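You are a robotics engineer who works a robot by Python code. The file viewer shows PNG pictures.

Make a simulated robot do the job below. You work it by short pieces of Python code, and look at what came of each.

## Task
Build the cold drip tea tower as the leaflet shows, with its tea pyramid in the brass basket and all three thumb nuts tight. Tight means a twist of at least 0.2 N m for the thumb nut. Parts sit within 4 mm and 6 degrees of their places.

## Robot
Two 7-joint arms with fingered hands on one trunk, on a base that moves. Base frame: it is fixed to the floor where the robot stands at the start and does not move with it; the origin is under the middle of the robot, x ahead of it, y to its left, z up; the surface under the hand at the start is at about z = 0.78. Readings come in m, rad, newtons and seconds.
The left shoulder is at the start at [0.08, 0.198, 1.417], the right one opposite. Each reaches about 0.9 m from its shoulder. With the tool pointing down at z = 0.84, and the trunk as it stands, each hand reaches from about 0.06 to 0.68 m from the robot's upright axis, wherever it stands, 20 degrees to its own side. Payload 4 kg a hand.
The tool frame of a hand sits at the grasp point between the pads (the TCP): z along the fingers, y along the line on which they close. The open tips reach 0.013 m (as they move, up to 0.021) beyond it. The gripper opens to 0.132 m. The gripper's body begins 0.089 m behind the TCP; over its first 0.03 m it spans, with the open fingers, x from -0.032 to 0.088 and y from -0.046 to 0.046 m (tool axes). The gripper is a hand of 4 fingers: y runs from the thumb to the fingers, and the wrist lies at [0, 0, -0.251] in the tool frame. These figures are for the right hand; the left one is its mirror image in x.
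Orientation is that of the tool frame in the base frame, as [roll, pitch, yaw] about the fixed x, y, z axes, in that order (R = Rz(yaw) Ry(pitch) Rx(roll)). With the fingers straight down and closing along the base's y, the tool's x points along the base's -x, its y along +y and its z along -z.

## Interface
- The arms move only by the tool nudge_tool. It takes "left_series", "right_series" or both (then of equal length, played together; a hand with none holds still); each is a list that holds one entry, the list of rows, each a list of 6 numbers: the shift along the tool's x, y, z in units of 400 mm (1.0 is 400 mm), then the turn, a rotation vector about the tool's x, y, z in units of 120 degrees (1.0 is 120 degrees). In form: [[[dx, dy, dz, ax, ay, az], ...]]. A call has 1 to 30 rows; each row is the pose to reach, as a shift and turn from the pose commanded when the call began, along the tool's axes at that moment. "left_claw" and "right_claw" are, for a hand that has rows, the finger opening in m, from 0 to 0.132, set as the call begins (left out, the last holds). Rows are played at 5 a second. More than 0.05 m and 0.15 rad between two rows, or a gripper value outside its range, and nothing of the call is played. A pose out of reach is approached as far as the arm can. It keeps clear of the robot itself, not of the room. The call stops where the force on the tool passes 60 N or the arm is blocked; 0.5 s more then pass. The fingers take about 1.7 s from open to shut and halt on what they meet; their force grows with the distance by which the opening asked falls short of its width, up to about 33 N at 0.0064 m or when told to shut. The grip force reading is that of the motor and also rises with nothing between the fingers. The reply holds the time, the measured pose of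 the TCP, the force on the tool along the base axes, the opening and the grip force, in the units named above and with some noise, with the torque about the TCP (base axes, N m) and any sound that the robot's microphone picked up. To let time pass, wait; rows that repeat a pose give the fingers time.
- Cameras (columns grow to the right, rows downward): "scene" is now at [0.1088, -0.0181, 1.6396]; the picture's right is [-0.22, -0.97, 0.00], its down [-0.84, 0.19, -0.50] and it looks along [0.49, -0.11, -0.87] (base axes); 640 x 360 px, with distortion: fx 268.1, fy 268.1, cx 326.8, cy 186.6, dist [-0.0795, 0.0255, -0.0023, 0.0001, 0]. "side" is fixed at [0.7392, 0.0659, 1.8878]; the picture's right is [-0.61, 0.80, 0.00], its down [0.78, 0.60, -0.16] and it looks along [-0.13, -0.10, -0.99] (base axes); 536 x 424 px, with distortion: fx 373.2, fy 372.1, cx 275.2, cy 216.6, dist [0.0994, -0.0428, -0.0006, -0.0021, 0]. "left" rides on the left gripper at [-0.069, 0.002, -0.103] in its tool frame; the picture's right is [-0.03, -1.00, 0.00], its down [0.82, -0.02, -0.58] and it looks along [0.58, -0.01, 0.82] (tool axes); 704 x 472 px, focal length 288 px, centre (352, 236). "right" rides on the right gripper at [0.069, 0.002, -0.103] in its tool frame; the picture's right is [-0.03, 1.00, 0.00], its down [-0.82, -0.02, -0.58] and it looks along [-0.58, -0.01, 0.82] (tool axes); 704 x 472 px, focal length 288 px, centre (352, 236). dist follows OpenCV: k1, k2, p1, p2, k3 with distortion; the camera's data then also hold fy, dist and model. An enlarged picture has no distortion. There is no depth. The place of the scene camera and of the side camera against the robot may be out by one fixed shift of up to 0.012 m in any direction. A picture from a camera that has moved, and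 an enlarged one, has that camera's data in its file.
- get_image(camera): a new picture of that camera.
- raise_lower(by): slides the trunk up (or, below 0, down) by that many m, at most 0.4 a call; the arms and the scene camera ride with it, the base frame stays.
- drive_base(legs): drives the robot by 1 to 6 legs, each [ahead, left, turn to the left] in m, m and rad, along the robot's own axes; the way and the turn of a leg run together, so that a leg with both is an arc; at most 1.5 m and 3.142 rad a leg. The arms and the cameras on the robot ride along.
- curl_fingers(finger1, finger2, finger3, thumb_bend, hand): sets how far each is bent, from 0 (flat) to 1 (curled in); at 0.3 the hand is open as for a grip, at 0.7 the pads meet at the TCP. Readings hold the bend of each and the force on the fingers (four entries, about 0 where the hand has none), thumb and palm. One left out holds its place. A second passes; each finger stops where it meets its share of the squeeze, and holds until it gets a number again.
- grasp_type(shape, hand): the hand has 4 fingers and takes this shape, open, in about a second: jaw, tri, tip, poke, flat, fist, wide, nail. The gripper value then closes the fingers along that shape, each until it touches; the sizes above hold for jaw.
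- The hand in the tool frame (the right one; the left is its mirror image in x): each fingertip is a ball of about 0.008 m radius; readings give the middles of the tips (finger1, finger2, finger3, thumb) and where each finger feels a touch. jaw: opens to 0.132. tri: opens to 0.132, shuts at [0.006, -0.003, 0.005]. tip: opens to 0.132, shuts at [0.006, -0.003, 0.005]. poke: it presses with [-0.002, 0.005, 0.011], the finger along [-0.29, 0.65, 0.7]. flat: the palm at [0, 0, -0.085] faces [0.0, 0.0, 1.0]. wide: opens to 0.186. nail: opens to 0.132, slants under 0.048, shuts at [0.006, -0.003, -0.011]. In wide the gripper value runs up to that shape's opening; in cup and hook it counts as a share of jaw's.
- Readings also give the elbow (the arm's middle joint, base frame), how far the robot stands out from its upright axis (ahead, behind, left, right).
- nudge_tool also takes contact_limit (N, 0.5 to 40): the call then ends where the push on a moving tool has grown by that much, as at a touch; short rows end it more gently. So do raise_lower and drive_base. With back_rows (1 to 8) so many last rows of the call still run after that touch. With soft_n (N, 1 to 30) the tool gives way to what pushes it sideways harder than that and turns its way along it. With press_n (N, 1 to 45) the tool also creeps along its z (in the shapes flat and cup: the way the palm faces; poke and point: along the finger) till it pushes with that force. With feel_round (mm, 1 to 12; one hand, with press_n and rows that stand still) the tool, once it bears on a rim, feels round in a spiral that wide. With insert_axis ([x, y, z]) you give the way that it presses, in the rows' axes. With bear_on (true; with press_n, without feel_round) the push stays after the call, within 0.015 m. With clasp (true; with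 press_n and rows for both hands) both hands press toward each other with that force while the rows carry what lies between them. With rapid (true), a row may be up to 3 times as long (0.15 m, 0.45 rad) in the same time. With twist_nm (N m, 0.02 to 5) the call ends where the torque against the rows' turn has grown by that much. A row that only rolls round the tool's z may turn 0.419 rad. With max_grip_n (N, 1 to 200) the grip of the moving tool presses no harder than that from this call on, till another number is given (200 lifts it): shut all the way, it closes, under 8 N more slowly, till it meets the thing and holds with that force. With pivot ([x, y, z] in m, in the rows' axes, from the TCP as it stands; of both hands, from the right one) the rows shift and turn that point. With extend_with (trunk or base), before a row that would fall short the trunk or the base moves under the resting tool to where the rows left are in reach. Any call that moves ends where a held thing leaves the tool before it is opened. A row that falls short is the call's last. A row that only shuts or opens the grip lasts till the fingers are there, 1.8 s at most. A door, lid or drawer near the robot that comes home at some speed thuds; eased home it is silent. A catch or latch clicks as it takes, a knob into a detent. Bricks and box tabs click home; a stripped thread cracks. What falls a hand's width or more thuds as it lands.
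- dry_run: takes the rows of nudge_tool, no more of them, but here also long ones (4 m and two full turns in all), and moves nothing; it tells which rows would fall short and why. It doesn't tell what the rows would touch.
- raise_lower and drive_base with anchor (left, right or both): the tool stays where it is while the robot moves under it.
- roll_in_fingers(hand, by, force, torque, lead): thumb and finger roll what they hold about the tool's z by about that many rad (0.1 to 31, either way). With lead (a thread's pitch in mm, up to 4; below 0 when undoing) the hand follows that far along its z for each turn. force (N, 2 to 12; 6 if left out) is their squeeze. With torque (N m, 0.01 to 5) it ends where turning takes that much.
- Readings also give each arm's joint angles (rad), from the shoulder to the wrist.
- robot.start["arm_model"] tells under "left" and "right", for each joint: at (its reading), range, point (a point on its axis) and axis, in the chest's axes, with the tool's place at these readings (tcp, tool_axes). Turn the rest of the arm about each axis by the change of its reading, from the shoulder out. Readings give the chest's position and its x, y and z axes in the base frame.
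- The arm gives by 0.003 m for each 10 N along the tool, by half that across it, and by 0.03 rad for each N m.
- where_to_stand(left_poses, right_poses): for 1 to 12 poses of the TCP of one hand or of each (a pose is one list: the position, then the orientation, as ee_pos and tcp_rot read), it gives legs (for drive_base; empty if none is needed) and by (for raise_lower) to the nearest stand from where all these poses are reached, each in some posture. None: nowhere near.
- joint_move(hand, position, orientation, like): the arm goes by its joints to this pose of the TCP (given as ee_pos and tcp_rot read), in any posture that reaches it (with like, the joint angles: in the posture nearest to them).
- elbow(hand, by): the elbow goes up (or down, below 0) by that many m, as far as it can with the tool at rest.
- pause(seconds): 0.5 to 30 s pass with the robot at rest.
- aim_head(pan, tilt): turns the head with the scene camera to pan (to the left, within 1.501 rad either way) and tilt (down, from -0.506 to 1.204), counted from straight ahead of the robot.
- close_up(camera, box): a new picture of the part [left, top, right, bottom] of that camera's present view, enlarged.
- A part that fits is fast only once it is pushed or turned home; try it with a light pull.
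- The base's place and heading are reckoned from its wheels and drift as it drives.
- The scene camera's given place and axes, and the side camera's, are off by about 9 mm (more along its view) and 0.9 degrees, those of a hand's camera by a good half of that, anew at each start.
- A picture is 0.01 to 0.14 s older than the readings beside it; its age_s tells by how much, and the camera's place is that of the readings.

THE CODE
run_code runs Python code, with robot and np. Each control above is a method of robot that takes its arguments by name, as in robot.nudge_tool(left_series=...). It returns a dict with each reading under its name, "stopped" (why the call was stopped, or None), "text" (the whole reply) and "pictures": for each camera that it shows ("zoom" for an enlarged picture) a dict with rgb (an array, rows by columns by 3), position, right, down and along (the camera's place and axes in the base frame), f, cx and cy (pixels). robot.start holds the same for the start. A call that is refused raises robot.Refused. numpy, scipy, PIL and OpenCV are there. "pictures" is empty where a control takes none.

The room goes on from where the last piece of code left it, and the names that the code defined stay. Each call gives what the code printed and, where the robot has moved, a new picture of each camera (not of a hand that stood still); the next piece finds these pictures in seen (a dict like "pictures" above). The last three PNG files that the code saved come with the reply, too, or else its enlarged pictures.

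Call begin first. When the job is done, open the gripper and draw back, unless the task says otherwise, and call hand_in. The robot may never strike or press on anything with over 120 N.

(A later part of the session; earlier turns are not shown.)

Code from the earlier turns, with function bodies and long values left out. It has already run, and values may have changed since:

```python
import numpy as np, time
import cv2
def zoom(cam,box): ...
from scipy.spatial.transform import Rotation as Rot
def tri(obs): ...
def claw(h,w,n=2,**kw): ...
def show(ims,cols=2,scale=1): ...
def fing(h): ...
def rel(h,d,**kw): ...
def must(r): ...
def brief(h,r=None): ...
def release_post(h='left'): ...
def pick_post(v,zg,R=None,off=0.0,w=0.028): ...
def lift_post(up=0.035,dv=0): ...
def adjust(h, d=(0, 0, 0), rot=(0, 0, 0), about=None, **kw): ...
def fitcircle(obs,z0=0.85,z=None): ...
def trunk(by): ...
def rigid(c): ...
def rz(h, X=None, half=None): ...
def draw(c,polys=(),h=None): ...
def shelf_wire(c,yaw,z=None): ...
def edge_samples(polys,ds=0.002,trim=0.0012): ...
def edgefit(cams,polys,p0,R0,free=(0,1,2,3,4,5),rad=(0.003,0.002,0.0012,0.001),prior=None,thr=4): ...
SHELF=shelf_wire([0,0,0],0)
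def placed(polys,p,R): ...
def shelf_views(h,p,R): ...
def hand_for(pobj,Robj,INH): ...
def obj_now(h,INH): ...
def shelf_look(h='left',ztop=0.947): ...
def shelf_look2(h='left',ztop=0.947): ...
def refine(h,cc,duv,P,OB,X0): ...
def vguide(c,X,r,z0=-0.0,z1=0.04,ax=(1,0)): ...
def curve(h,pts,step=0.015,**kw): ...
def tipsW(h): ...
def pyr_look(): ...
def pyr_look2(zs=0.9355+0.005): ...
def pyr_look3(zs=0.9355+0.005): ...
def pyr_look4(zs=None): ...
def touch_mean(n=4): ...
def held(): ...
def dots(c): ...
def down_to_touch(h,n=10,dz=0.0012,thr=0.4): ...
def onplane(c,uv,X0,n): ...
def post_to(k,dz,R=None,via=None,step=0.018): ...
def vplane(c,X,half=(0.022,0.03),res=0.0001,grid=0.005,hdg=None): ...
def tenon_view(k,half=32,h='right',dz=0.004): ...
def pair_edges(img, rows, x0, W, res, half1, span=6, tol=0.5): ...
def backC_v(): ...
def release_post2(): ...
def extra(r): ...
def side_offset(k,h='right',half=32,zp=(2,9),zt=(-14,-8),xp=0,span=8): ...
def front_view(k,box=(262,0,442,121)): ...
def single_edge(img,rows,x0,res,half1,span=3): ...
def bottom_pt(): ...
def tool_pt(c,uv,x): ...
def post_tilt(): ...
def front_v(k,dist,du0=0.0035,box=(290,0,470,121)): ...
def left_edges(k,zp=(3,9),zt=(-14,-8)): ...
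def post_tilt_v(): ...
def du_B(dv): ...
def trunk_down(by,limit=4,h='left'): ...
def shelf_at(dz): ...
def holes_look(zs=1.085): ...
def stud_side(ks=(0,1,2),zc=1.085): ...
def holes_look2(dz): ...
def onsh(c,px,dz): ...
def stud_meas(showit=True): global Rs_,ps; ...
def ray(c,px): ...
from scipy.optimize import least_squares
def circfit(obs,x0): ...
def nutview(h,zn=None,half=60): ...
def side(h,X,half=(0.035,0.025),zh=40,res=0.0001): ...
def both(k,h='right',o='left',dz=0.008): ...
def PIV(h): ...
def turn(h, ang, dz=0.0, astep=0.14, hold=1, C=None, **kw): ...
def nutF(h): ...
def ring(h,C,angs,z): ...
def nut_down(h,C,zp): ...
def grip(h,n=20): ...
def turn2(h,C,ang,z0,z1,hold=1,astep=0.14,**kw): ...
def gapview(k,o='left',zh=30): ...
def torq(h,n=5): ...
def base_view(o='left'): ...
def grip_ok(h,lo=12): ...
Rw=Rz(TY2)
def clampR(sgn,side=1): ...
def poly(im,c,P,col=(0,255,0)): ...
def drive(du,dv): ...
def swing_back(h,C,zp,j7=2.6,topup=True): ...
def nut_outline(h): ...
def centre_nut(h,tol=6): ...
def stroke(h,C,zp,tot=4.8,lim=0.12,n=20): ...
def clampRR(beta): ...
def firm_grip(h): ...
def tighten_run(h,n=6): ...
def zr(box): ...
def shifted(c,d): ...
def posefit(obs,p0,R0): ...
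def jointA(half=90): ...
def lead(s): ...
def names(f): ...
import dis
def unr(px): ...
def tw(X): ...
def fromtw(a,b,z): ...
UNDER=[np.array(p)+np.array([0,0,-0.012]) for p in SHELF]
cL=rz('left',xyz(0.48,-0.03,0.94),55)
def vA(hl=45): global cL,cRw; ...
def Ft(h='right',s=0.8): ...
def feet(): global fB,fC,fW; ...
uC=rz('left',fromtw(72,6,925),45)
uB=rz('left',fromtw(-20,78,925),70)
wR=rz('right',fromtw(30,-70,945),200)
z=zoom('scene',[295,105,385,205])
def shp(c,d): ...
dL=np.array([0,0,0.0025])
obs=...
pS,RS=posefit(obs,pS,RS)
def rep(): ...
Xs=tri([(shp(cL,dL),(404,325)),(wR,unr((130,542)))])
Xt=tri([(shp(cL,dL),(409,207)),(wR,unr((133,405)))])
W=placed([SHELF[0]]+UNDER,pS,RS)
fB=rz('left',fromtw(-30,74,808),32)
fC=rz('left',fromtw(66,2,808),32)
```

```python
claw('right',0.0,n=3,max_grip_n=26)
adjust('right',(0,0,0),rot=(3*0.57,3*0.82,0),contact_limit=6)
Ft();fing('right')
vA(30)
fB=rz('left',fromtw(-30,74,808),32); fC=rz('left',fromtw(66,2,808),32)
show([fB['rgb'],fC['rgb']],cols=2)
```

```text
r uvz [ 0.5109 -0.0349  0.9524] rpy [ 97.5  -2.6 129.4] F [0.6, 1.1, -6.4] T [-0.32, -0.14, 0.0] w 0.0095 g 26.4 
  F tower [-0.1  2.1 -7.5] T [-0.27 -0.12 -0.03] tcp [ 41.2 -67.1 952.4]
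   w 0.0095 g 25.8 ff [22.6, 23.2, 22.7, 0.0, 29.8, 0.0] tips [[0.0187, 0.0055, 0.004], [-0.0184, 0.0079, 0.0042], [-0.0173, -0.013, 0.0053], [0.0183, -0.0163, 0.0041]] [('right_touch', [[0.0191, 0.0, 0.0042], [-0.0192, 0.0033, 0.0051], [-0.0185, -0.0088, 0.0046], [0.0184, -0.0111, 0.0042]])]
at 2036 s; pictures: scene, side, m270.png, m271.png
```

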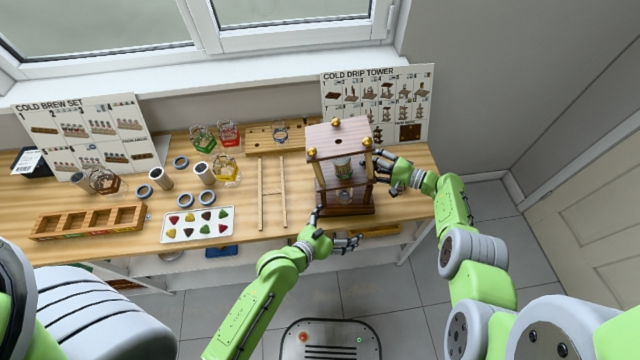

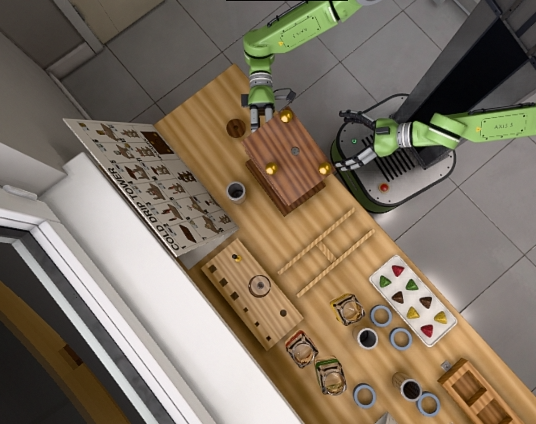

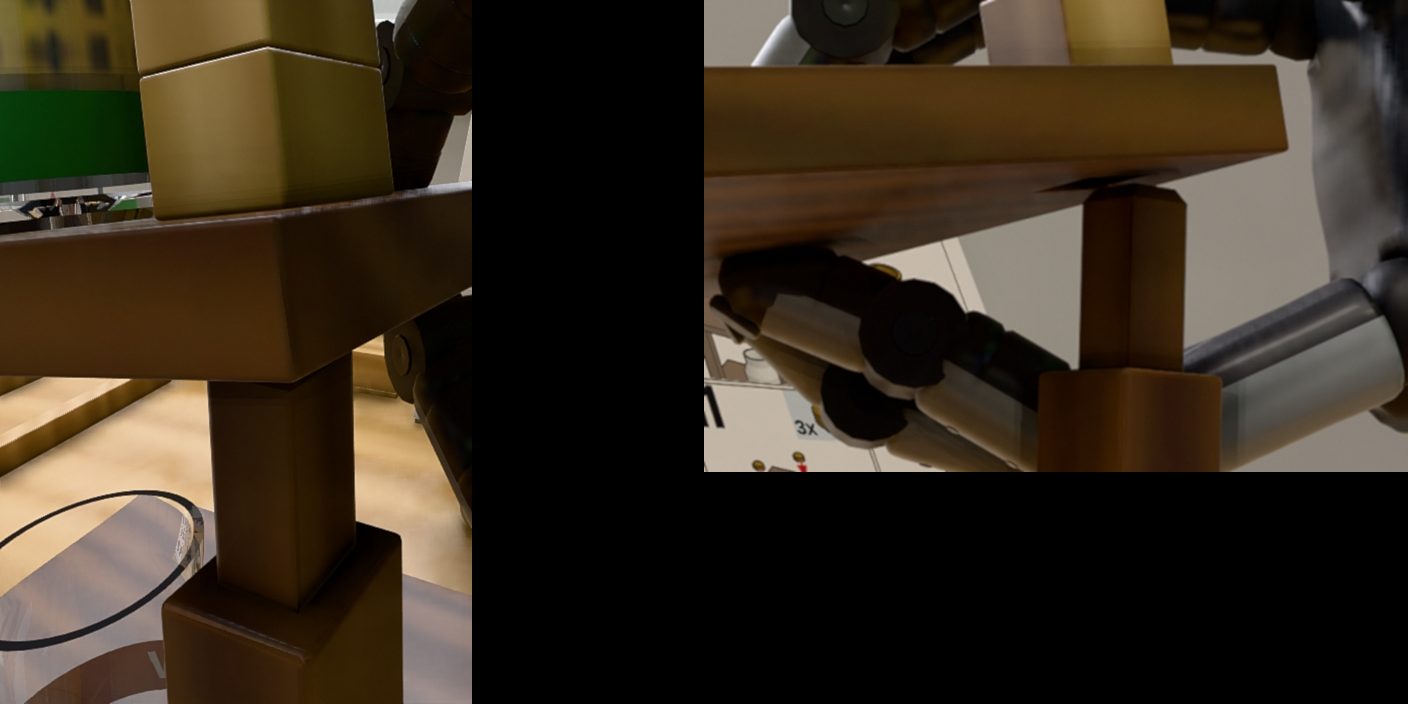

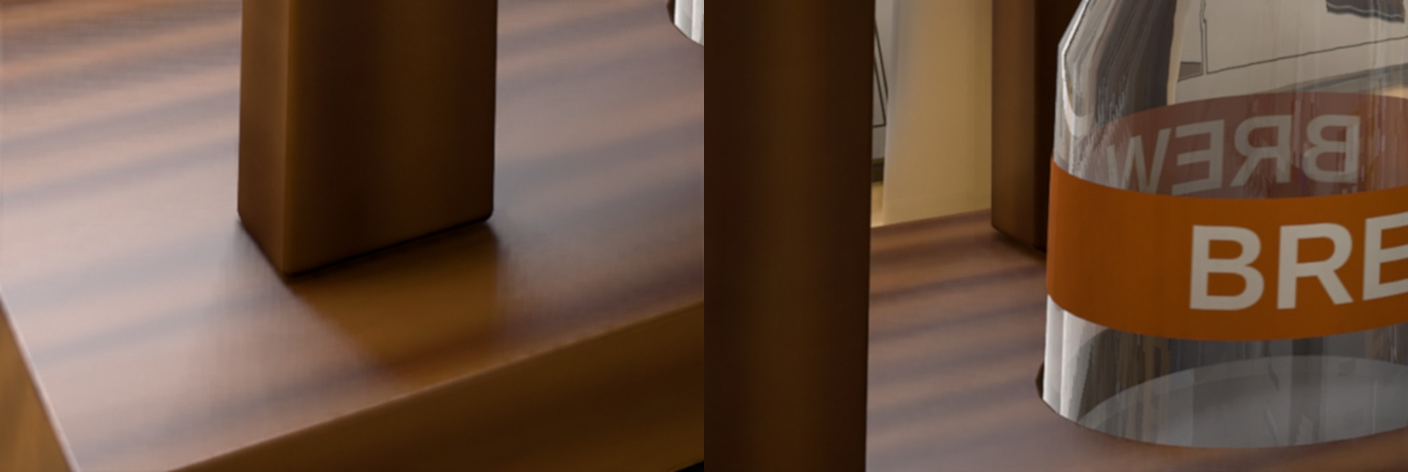

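```python
adjust('right',(0,0,1.2),rot=(1*0.57,1*0.82,0),contact_limit=6)
Ft();fing('right')
def vA2():
    global wR,cL,cL5
    wR=rz('right',fromtw(0,-75,943),170)
    cL=rz('left',fromtw(-28,-70,946),16)
    cL5=rz('left',fromtw(0,-20,935),90)
    big=cv2.resize(np.rot90(wR['rgb'],-1).copy(),None,fx=1.4,fy=1.4,interpolation=cv2.INTER_CUBIC)
    g=lambda im:(255*(im/255.)**0.6).astype(np.uint8)
    show([g(big)],cols=1)
    show([g(cL['rgb']),g(cL5['rgb'])],cols=2)
vA2()
```

```text
r uvz [ 0.511  -0.0339  0.9527] rpy [ 97.3  -4.  129.2] F [-0.1, 2.1, -6.3] T [-0.33, -0.11, -0.06] w 0.0101 g 26.5 
  F tower [ 0.4  1.5 -7. ] T [-0.31 -0.23 -0.04] tcp [ 41.3 -66.5 953. ]
   w 0.0101 g 25.9 ff [21.5, 25.7, 22.7, 0.1, 30.4, 0.0] tips [[0.0187, 0.0055, 0.004], [-0.0184, 0.0079, 0.0042], [-0.0173, -0.013, 0.0053], [0.0183, -0.0163, 0.0041]] [('right_touch', [[0.0182, 0.0009, 0.0034], [-0.019, 0.0044, 0.0049], [-0.018, -0.0092, 0.005], [0.019, -0.0117, 0.005]])]
at 2043 s; pictures: scene, side, m272.png, m273.png
```

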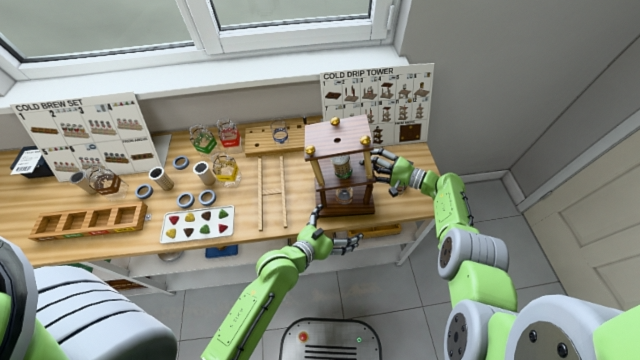

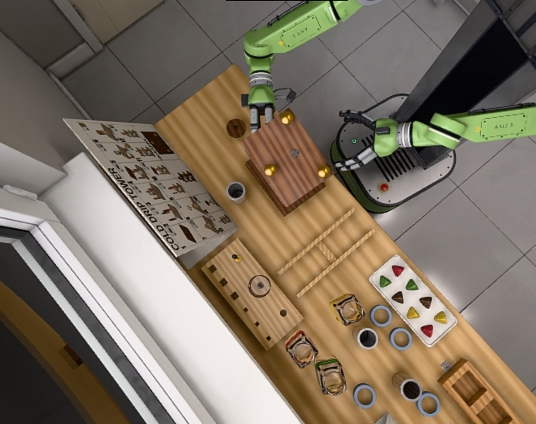

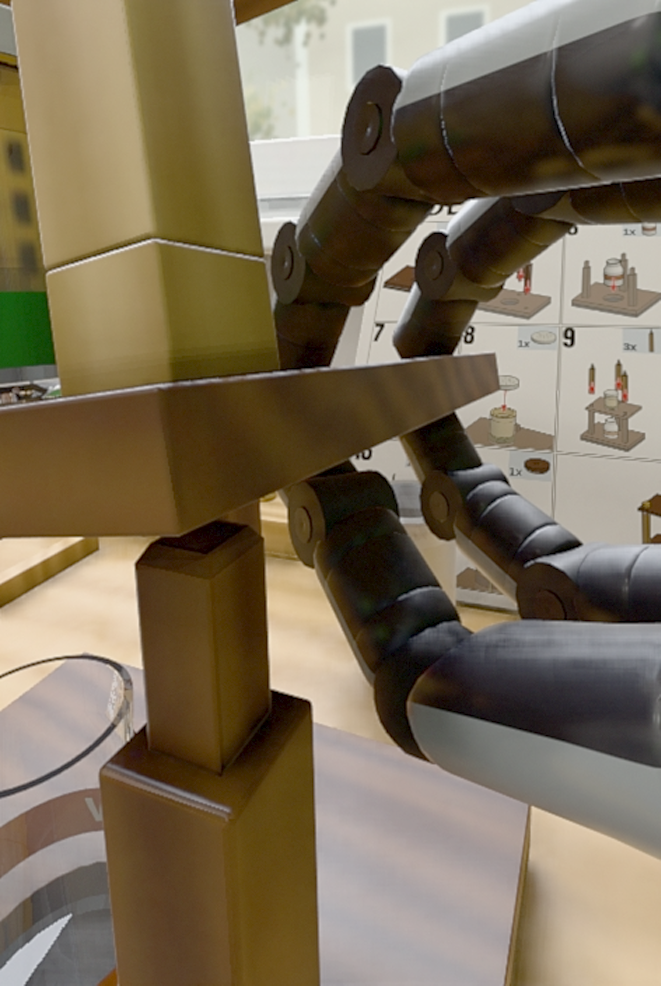

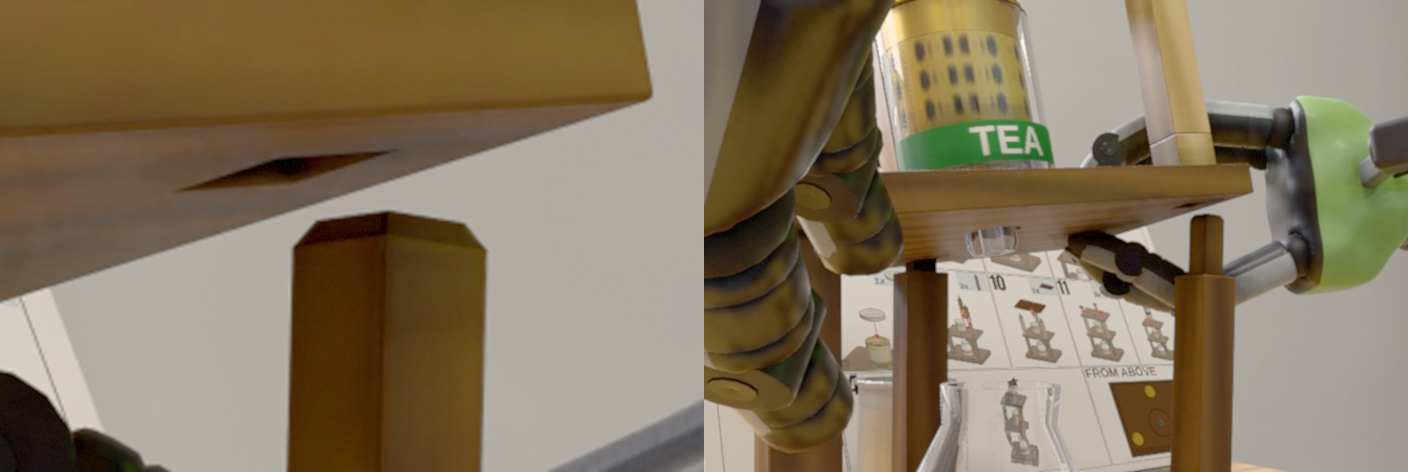

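```python
def ub(px): return unr(((px[0]+0.5)/1.4-0.5,(px[1]+0.5)/1.4-0.5))
def fitS(ptsR,linesR,ptsL,p0,R0):
    def f(x):
        R=Rot.from_rotvec(x[3:6]).as_matrix()@R0; p=p0+x[:3]; out=[]
        for q,px in ptsR:
            o,d=ray(wR,ub(px)); out+=list(np.cross(p+R@np.array(q)/1000-o,d)*1000*3)
        for q0,q1,px in linesR:
            o,d=ray(wR,ub(px)); A=p+R@np.array(q0)/1000; B=p+R@np.array(q1)/1000
            n=np.cross(B-A,d); n/=np.linalg.norm(n); out.append((A-o)@n*1000*3)
        for c,q,px in ptsL:
            o,d=ray(c,px); out+=list(np.cross(p+R@np.array(q)/1000-o-x[6:9],d)*1000)
        out+=list(x[6:9]*1000*0.15)
        return out
    s=least_squares(f,np.zeros(9),x_scale=0.001)
    print('res',np.round(np.abs(s.fun).max(),2),'left shift',(Rw.T@s.x[6:9]*1000).round(1))
    return p0+s.x[:3],Rot.from_rotvec(s.x[3:6]).as_matrix()@R0,s.x[6:9]
pS,RS,dL=fitS([((-48,-90,0),(159,387)),((-48,-90,-12),(178,536)),((85,-90,0),(495,353)),((85,-90,-12),(498,392))],
  [((-48,-90,-12),(-48,90,-12),(0,537)),((-48,-90,0),(-48,90,0),(0,406))],
  [(cL,(-48,-90,-12),(652,97)),(cL,(-28,-72,-12),(288,171)),(cL5,(-48,-90,0),(545,165)),(cL5,(0,0,-12),(288,230))],pS,RS)
rep()
def offs(pxR,pxL,hole=None):
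    H=pS+RS@np.array([-.028,-.072,-.012])
    Xt,e=tri([(wR,ub(pxR)),(shp(cL,dL),pxL)]); print('tenon top',tw(Xt).round(1),e,'hole',tw(H).round(1),'move',(tw(Xt)-tw(H)).round(1))
offs((200,537),(390,224))
W=placed([SHELF[0]]+UNDER,pS,RS)
show([cv2.resize(np.rot90(draw(wR,W),-1).copy(),None,fx=1.4,fy=1.4)],cols=1)
```

```text
res 0.82 left shift [-0.9 -0.6  2.8]
A [-25.4 -67.  952.7]
B [-22.7  75.1 929.5]
C [ 71.4   0.5 930.8]
normal [0.112 0.157 0.981] yaw -2.0989888866224176
tenon top [-30.  -73.2 949. ] [0.3, 0.3] hole [-25.4 -67.  952.7] move [-4.6 -6.2 -3.6]
at 2043 s; pictures: m274.png
```

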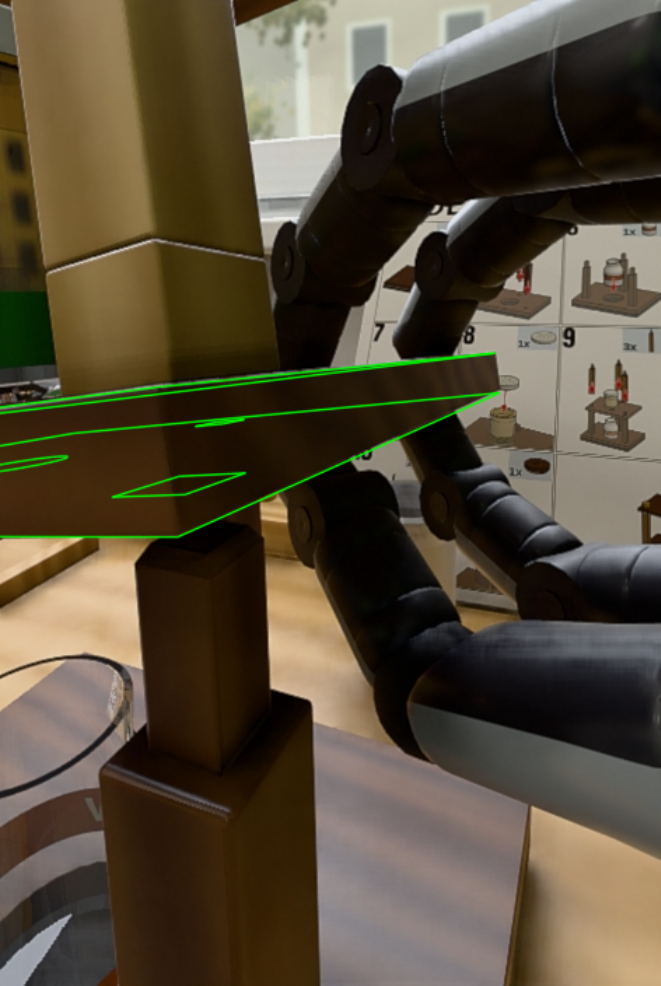

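```python
adjust('right',(-4.6,-6.2,0),contact_limit=6)
Ft();fing('right')
vA2()
```

```text
r uvz [ 0.5043 -0.0408  0.9533] rpy [ 97.2  -4.1 129.3] F [2.3, 2.6, -8.4] T [-0.34, -0.22, -0.02] w 0.0104 g 25.6 
  F tower [ 0.6  1.9 -7.1] T [-0.21 -0.06 -0.02] tcp [ 35.7 -73.7 954.1]
   w 0.01 g 26.0 ff [20.6, 24.1, 23.4, 0.0, 27.2, 0.0] tips [[0.0179, 0.0036, 0.0038], [-0.0184, 0.0062, 0.0033], [-0.018, -0.0112, 0.0039], [0.0176, -0.0143, 0.0048]] [('right_touch', [[0.0177, 0.0004, 0.0034], [-0.0189, 0.0043, 0.0039], [-0.0181, -0.0091, 0.0044], [0.0182, -0.0118, 0.0049]])]
at 2051 s; pictures: scene, right, side, m275.png, m276.png
```

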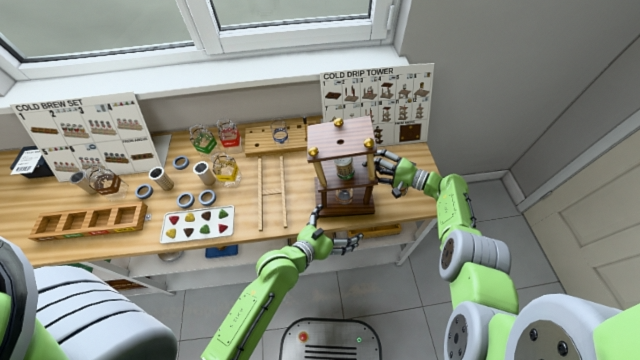

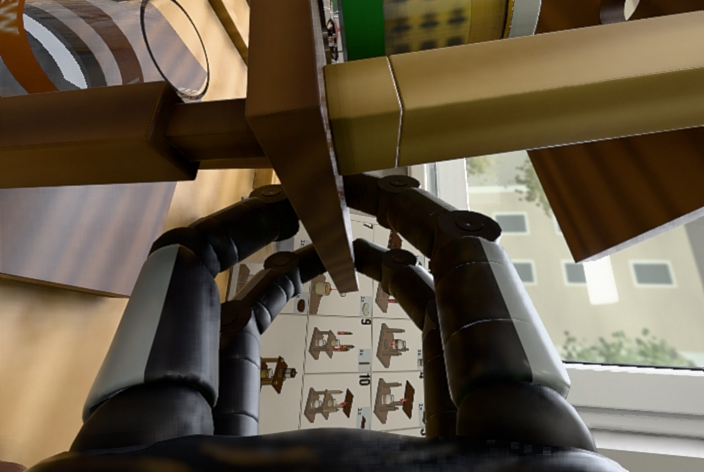

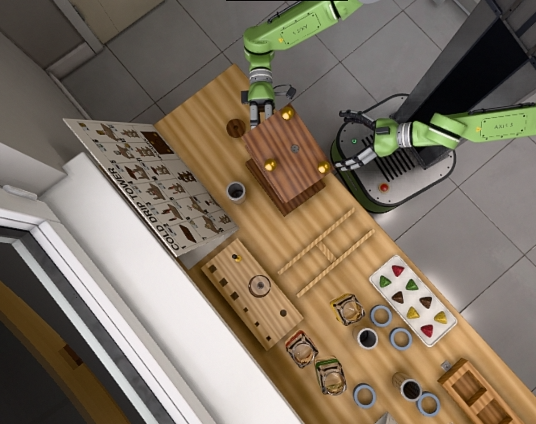

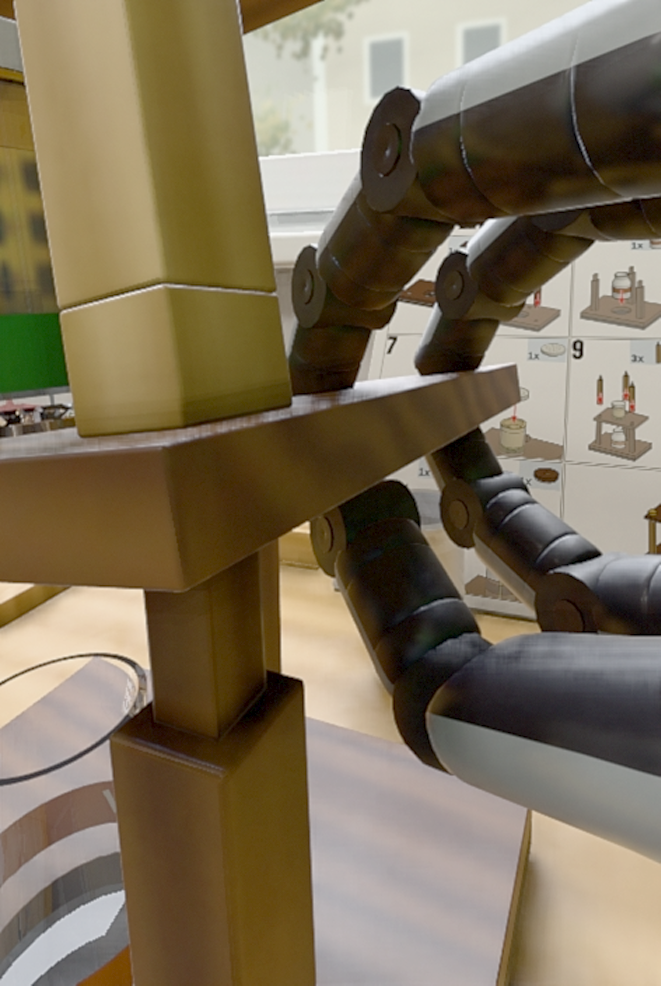

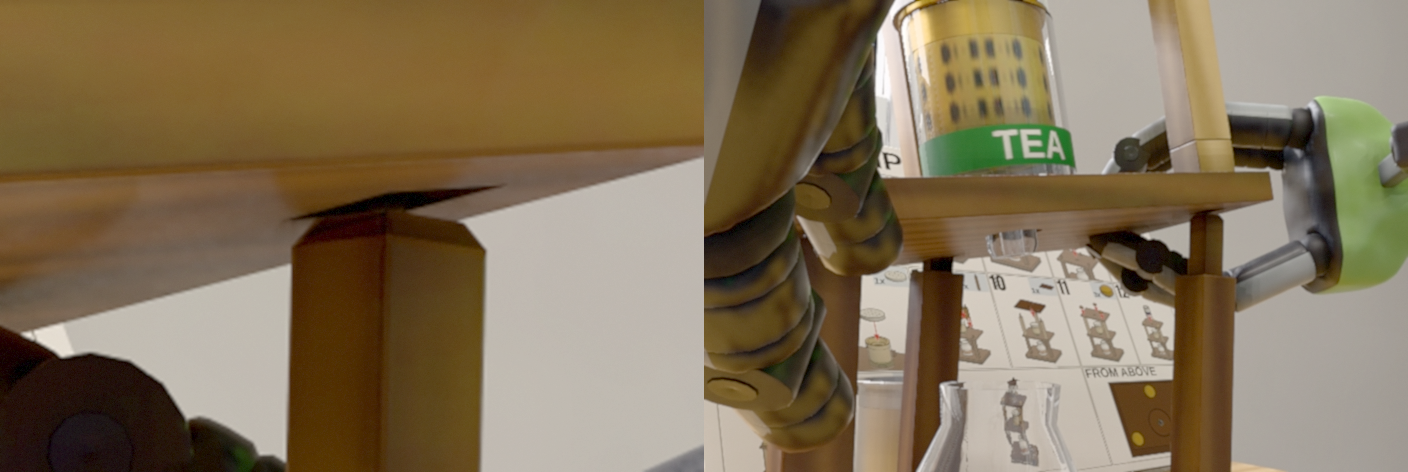

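```python
pS,RS,dL=fitS([((-48,-90,0),(163,447)),((-48,-90,-12),(184,591)),((85,-90,0),(517,365)),((85,-90,-12),(521,403))],
  [((-48,-90,-12),(-48,90,-12),(0,582)),((-48,-90,0),(-48,90,0),(0,464))],
  [(cL,(-28,-72,-12),(396,202.5)),(cL5,(-48,-90,0),(564,172)),(cL5,(-48,-90,-12),(567,200)),(cL5,(0,0,-12),(309,233))],pS,RS)
rep()
offs((200,530),(390,224))
W=placed([SHELF[0]]+UNDER+[SHELF[2],SHELF[3],SHELF[4]],pS,RS)
show([cv2.resize(np.rot90(draw(wR,W),-1).copy(),None,fx=1.4,fy=1.4)],cols=1)
```

```text
res 0.67 left shift [-0.7  2.2  0.8]
A [-28.7 -71.3 948.9]
B [-21.8  70.5 925.3]
C [ 70.3  -6.1 930.3]
normal [0.079 0.16  0.984] yaw -3.438131377539469
tenon top [-28.6 -71.4 947.5] [0.0, 0.0] hole [-28.7 -71.3 948.9] move [ 0.1 -0.1 -1.4]
at 2051 s; pictures: m277.png
```

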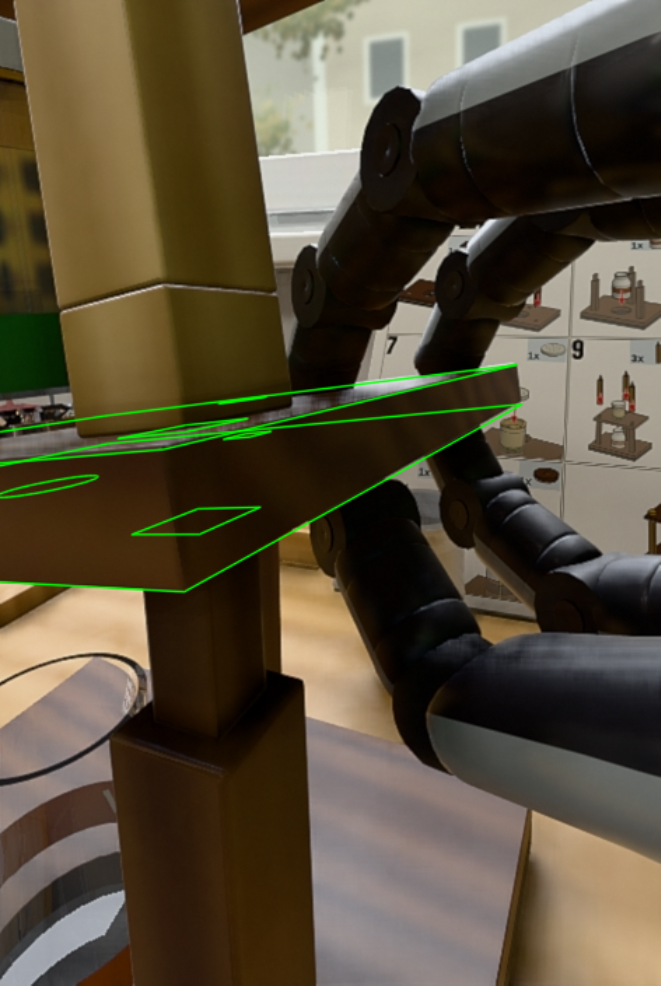

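```python
print([ (i.opname,i.argrepr) for i in dis.get_instructions(trunk_down)][:48])
```

```text
[('RESUME', ''), ('LOAD_GLOBAL', 'pose + NULL'), ('LOAD_FAST', 'h'), ('CALL', ''), ('LOAD_CONST', '0'), ('BINARY_SUBSCR', ''), ('LOAD_CONST', '2'), ('BINARY_SUBSCR', ''), ('STORE_FAST', 'z0'), ('LOAD_GLOBAL', 'CMD'), ('GET_ITER', ''), ('LOAD_FAST_AND_CLEAR', 'k'), ('SWAP', ''), ('BUILD_MAP', ''), ('SWAP', ''), ('GET_ITER', ''), ('FOR_ITER', 'to L2'), ('STORE_FAST_LOAD_FAST', 'k, k'), ('LOAD_GLOBAL', 'CMD'), ('LOAD_FAST', 'k'), ('BINARY_SUBSCR', ''), ('LOAD_CONST', '0'), ('BINARY_SUBSCR', ''), ('LOAD_GLOBAL', 'pose + NULL'), ('LOAD_FAST', 'k'), ('CALL', ''), ('LOAD_CONST', '0'), ('BINARY_SUBSCR', ''), ('BINARY_OP', '-'), ('LOAD_GLOBAL', 'CMD'), ('LOAD_FAST', 'k'), ('BINARY_SUBSCR', ''), ('LOAD_CONST', '1'), ('BINARY_SUBSCR', ''), ('BUILD_TUPLE', ''), ('MAP_ADD', ''), ('JUMP_BACKWARD', 'to L1'), ('END_FOR', ''), ('POP_TOP', ''), ('STORE_FAST', 'keep'), ('STORE_FAST', 'k'), ('LOAD_GLOBAL', 'upd + NULL'), ('LOAD_GLOBAL', 'robot'), ('LOAD_ATTR', 'raise_lower + NULL|self'), ('LOAD_FAST', 'by'), ('UNARY_NEGATIVE', ''), ('LOAD_FAST', 'limit'), ('LOAD_CONST', "('by', 'contact_limit')")]
at 2051 s; pictures: none, as the robot has not moved
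```

```python
trunk_down(0.005,5,'right')
Ft();fing('right')
vA2()
```

```text
trunk: went down 5.6 mm None [-0.0446, 0.176, 1.3987]
r uvz [ 0.5044 -0.0418  0.9485] rpy [ 97.1  -4.2 129.1] F [1.3, 1.8, -4.5] T [-0.13, -0.16, 0.0] w 0.0099 g 26.5 
  F tower [ 0.2  2.3 -4.9] T [-0.12 -0.11  0.02] tcp [ 36.4 -73.1 949.7]
   w 0.0099 g 26.4 ff [22.0, 23.7, 23.7, 0.0, 26.6, 0.0] tips [[0.0179, 0.0036, 0.0038], [-0.0184, 0.0062, 0.0033], [-0.0176, -0.0121, 0.0048], [0.0176, -0.0143, 0.0048]] [('right_touch', [[0.0179, -0.0006, 0.0031], [-0.0191, 0.0023, 0.0036], [-0.0182, -0.0093, 0.0037], [0.0194, -0.012, 0.0051]])]
at 2059 s; pictures: scene, right, left, side, m278.png, m279.png
```

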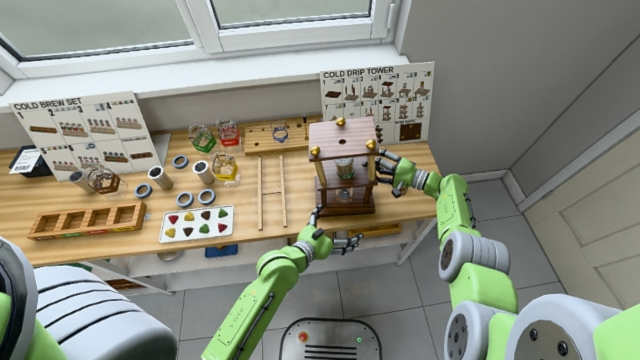

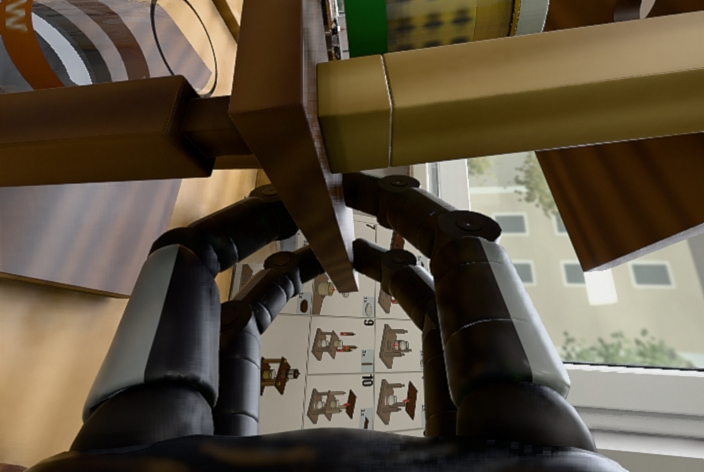

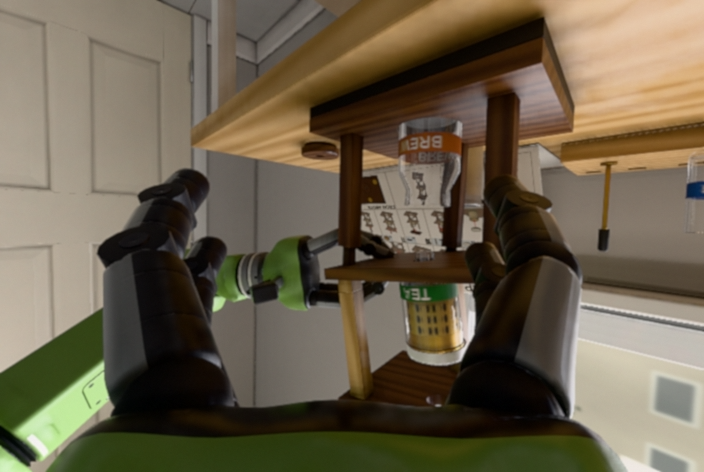

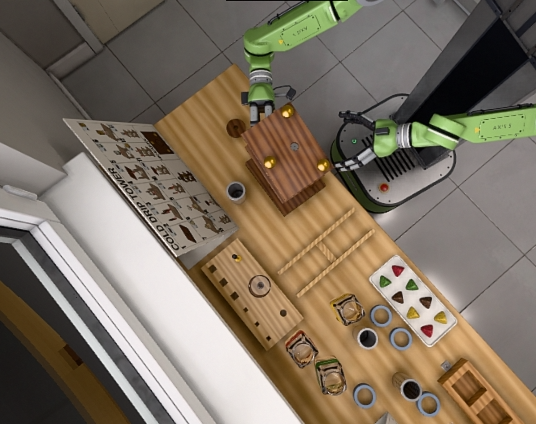

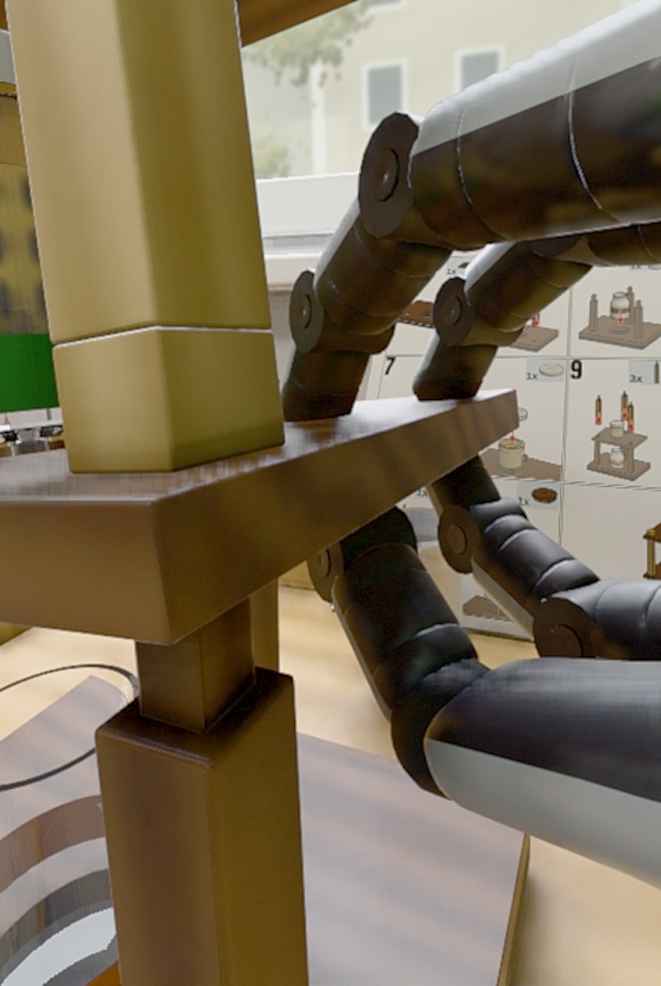

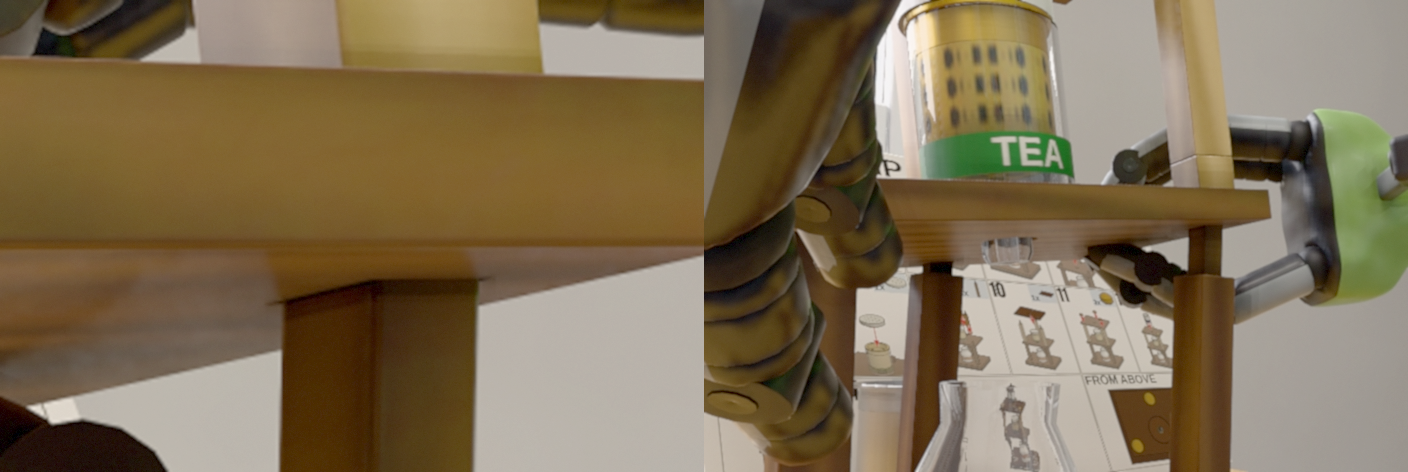

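```python
trunk_down(0.005,5,'right')
Ft();fing('right')
def vA3():
    global wR,cL5
    wR=rz('right',fromtw(0,-75,943),220)
    cL5=rz('left',fromtw(0,-20,950),120)
    show([np.rot90(wR['rgb'],-1).copy(),cL5['rgb']],cols=2)
vA3()
```

```text
trunk: went down 4.3 mm None [-0.0451, 0.1765, 1.3968]
r uvz [ 0.505  -0.0413  0.9454] rpy [ 96.8  -4.  129.3] F [-0.6, 1.4, -3.8] T [-0.08, -0.2, 0.03] w 0.0099 g 26.0 
  F tower [ 0.1  1.3 -3.7] T [-0.   -0.14  0.01] tcp [ 35.9 -73.8 945. ]
   w 0.01 g 26.2 ff [23.3, 23.3, 24.5, 0.0, 26.1, 0.0] tips [[0.0179, 0.0036, 0.0038], [-0.0184, 0.0062, 0.0033], [-0.0176, -0.0121, 0.0048], [0.0183, -0.0149, 0.0037]] [('right_touch', [[0.0181, -0.0001, 0.0041], [-0.0197, 0.0034, 0.0037], [-0.0178, -0.0089, 0.0039], [0.0189, -0.0123, 0.0046]])]
at 2067 s; pictures: scene, right, left, side, m280.png
```

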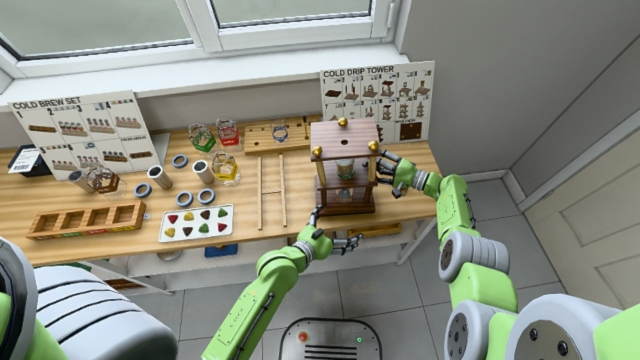

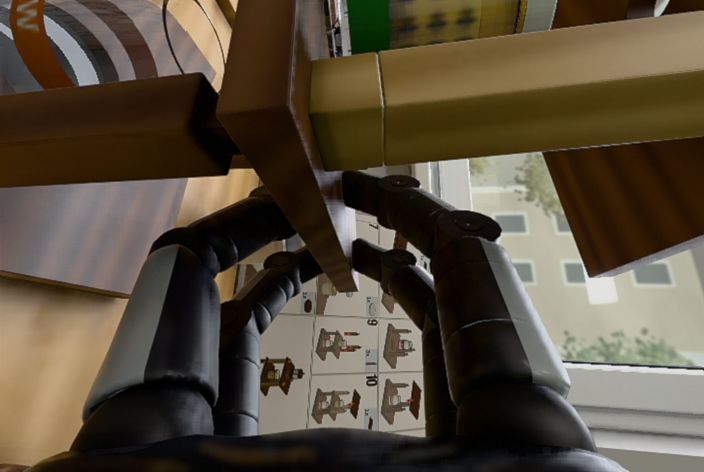

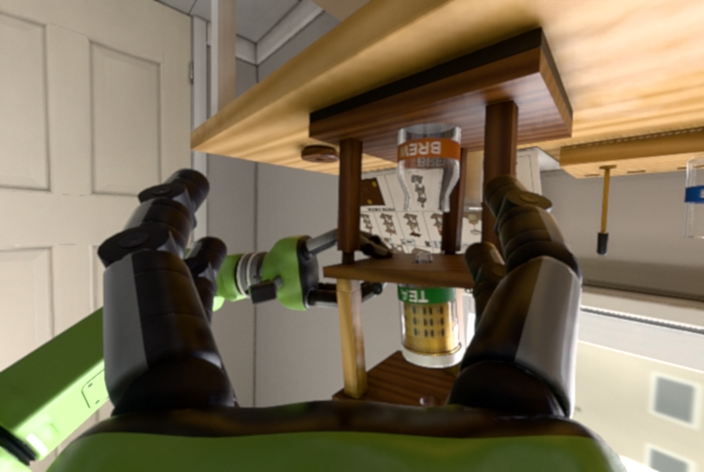

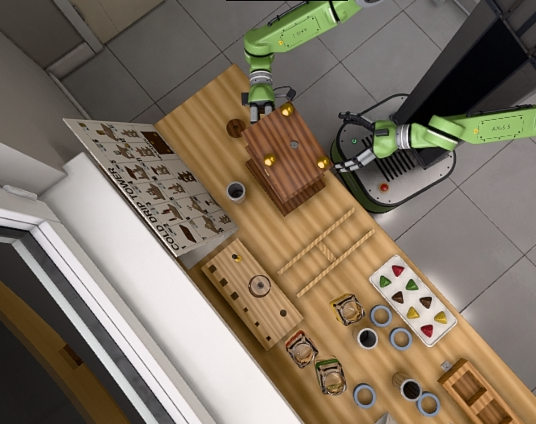

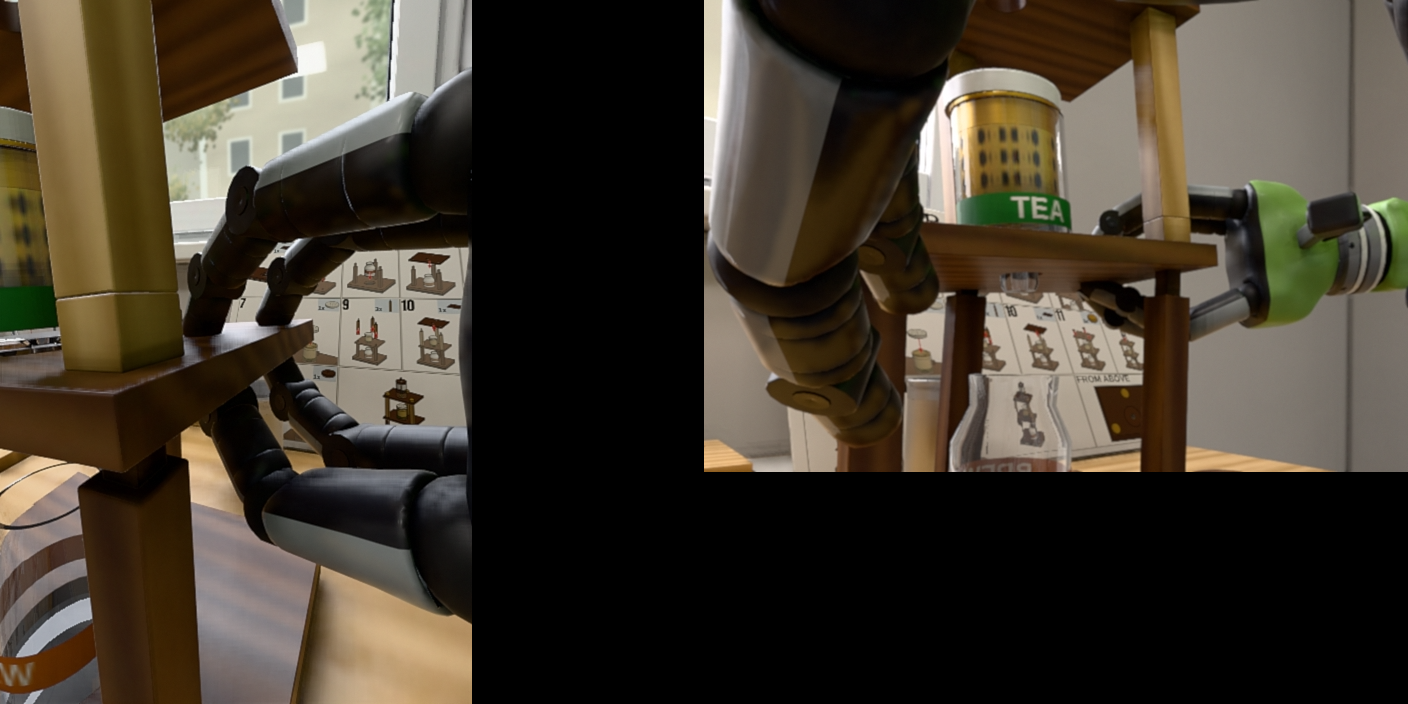

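```python
trunk_down(0.004,5,'right')
Ft()
adjust('right',(0,0,-1),rot=(3*0.8-2*0.57,-3*0.6-2*0.82,0),contact_limit=6)
Ft();fing('right')
vA3()
```

```text
trunk: went down 2.6 mm None [-0.0448, 0.1766, 1.3922]
r uvz [ 0.5044 -0.0415  0.9424] rpy [ 96.8  -4.1 129.3] F [0.6, 0.9, -1.4] T [0.04, -0.1, 0.05] w 0.0101 g 25.4 
  F tower [ 0.3  1.  -2.6] T [ 0.08 -0.08  0.08] tcp [ 36.4 -73.1 941.6]
r uvz [ 0.5051 -0.0413  0.9401] rpy [ 94.2  -2.6 129.6] F [0.0, 1.0, -3.4] T [0.07, 0.08, -0.01] w 0.0103 g 25.9 
  F tower [-0.4  0.7 -3.7] T [0.07 0.11 0.02] tcp [ 36.1 -74.1 939.7]
   w 0.0104 g 25.9 ff [26.2, 20.5, 25.4, 0.0, 25.1, 0.0] tips [[0.0179, 0.0036, 0.0038], [-0.0184, 0.0062, 0.0033], [-0.0177, -0.0127, 0.0041], [0.0179, -0.0142, 0.0039]] [('right_touch', [[0.0184, 0.0006, 0.0037], [-0.0192, 0.0027, 0.0035], [-0.0182, -0.0086, 0.0041], [0.0178, -0.0114, 0.0032]])]
at 2075 s; pictures: scene, right, left, side, m281.png
```

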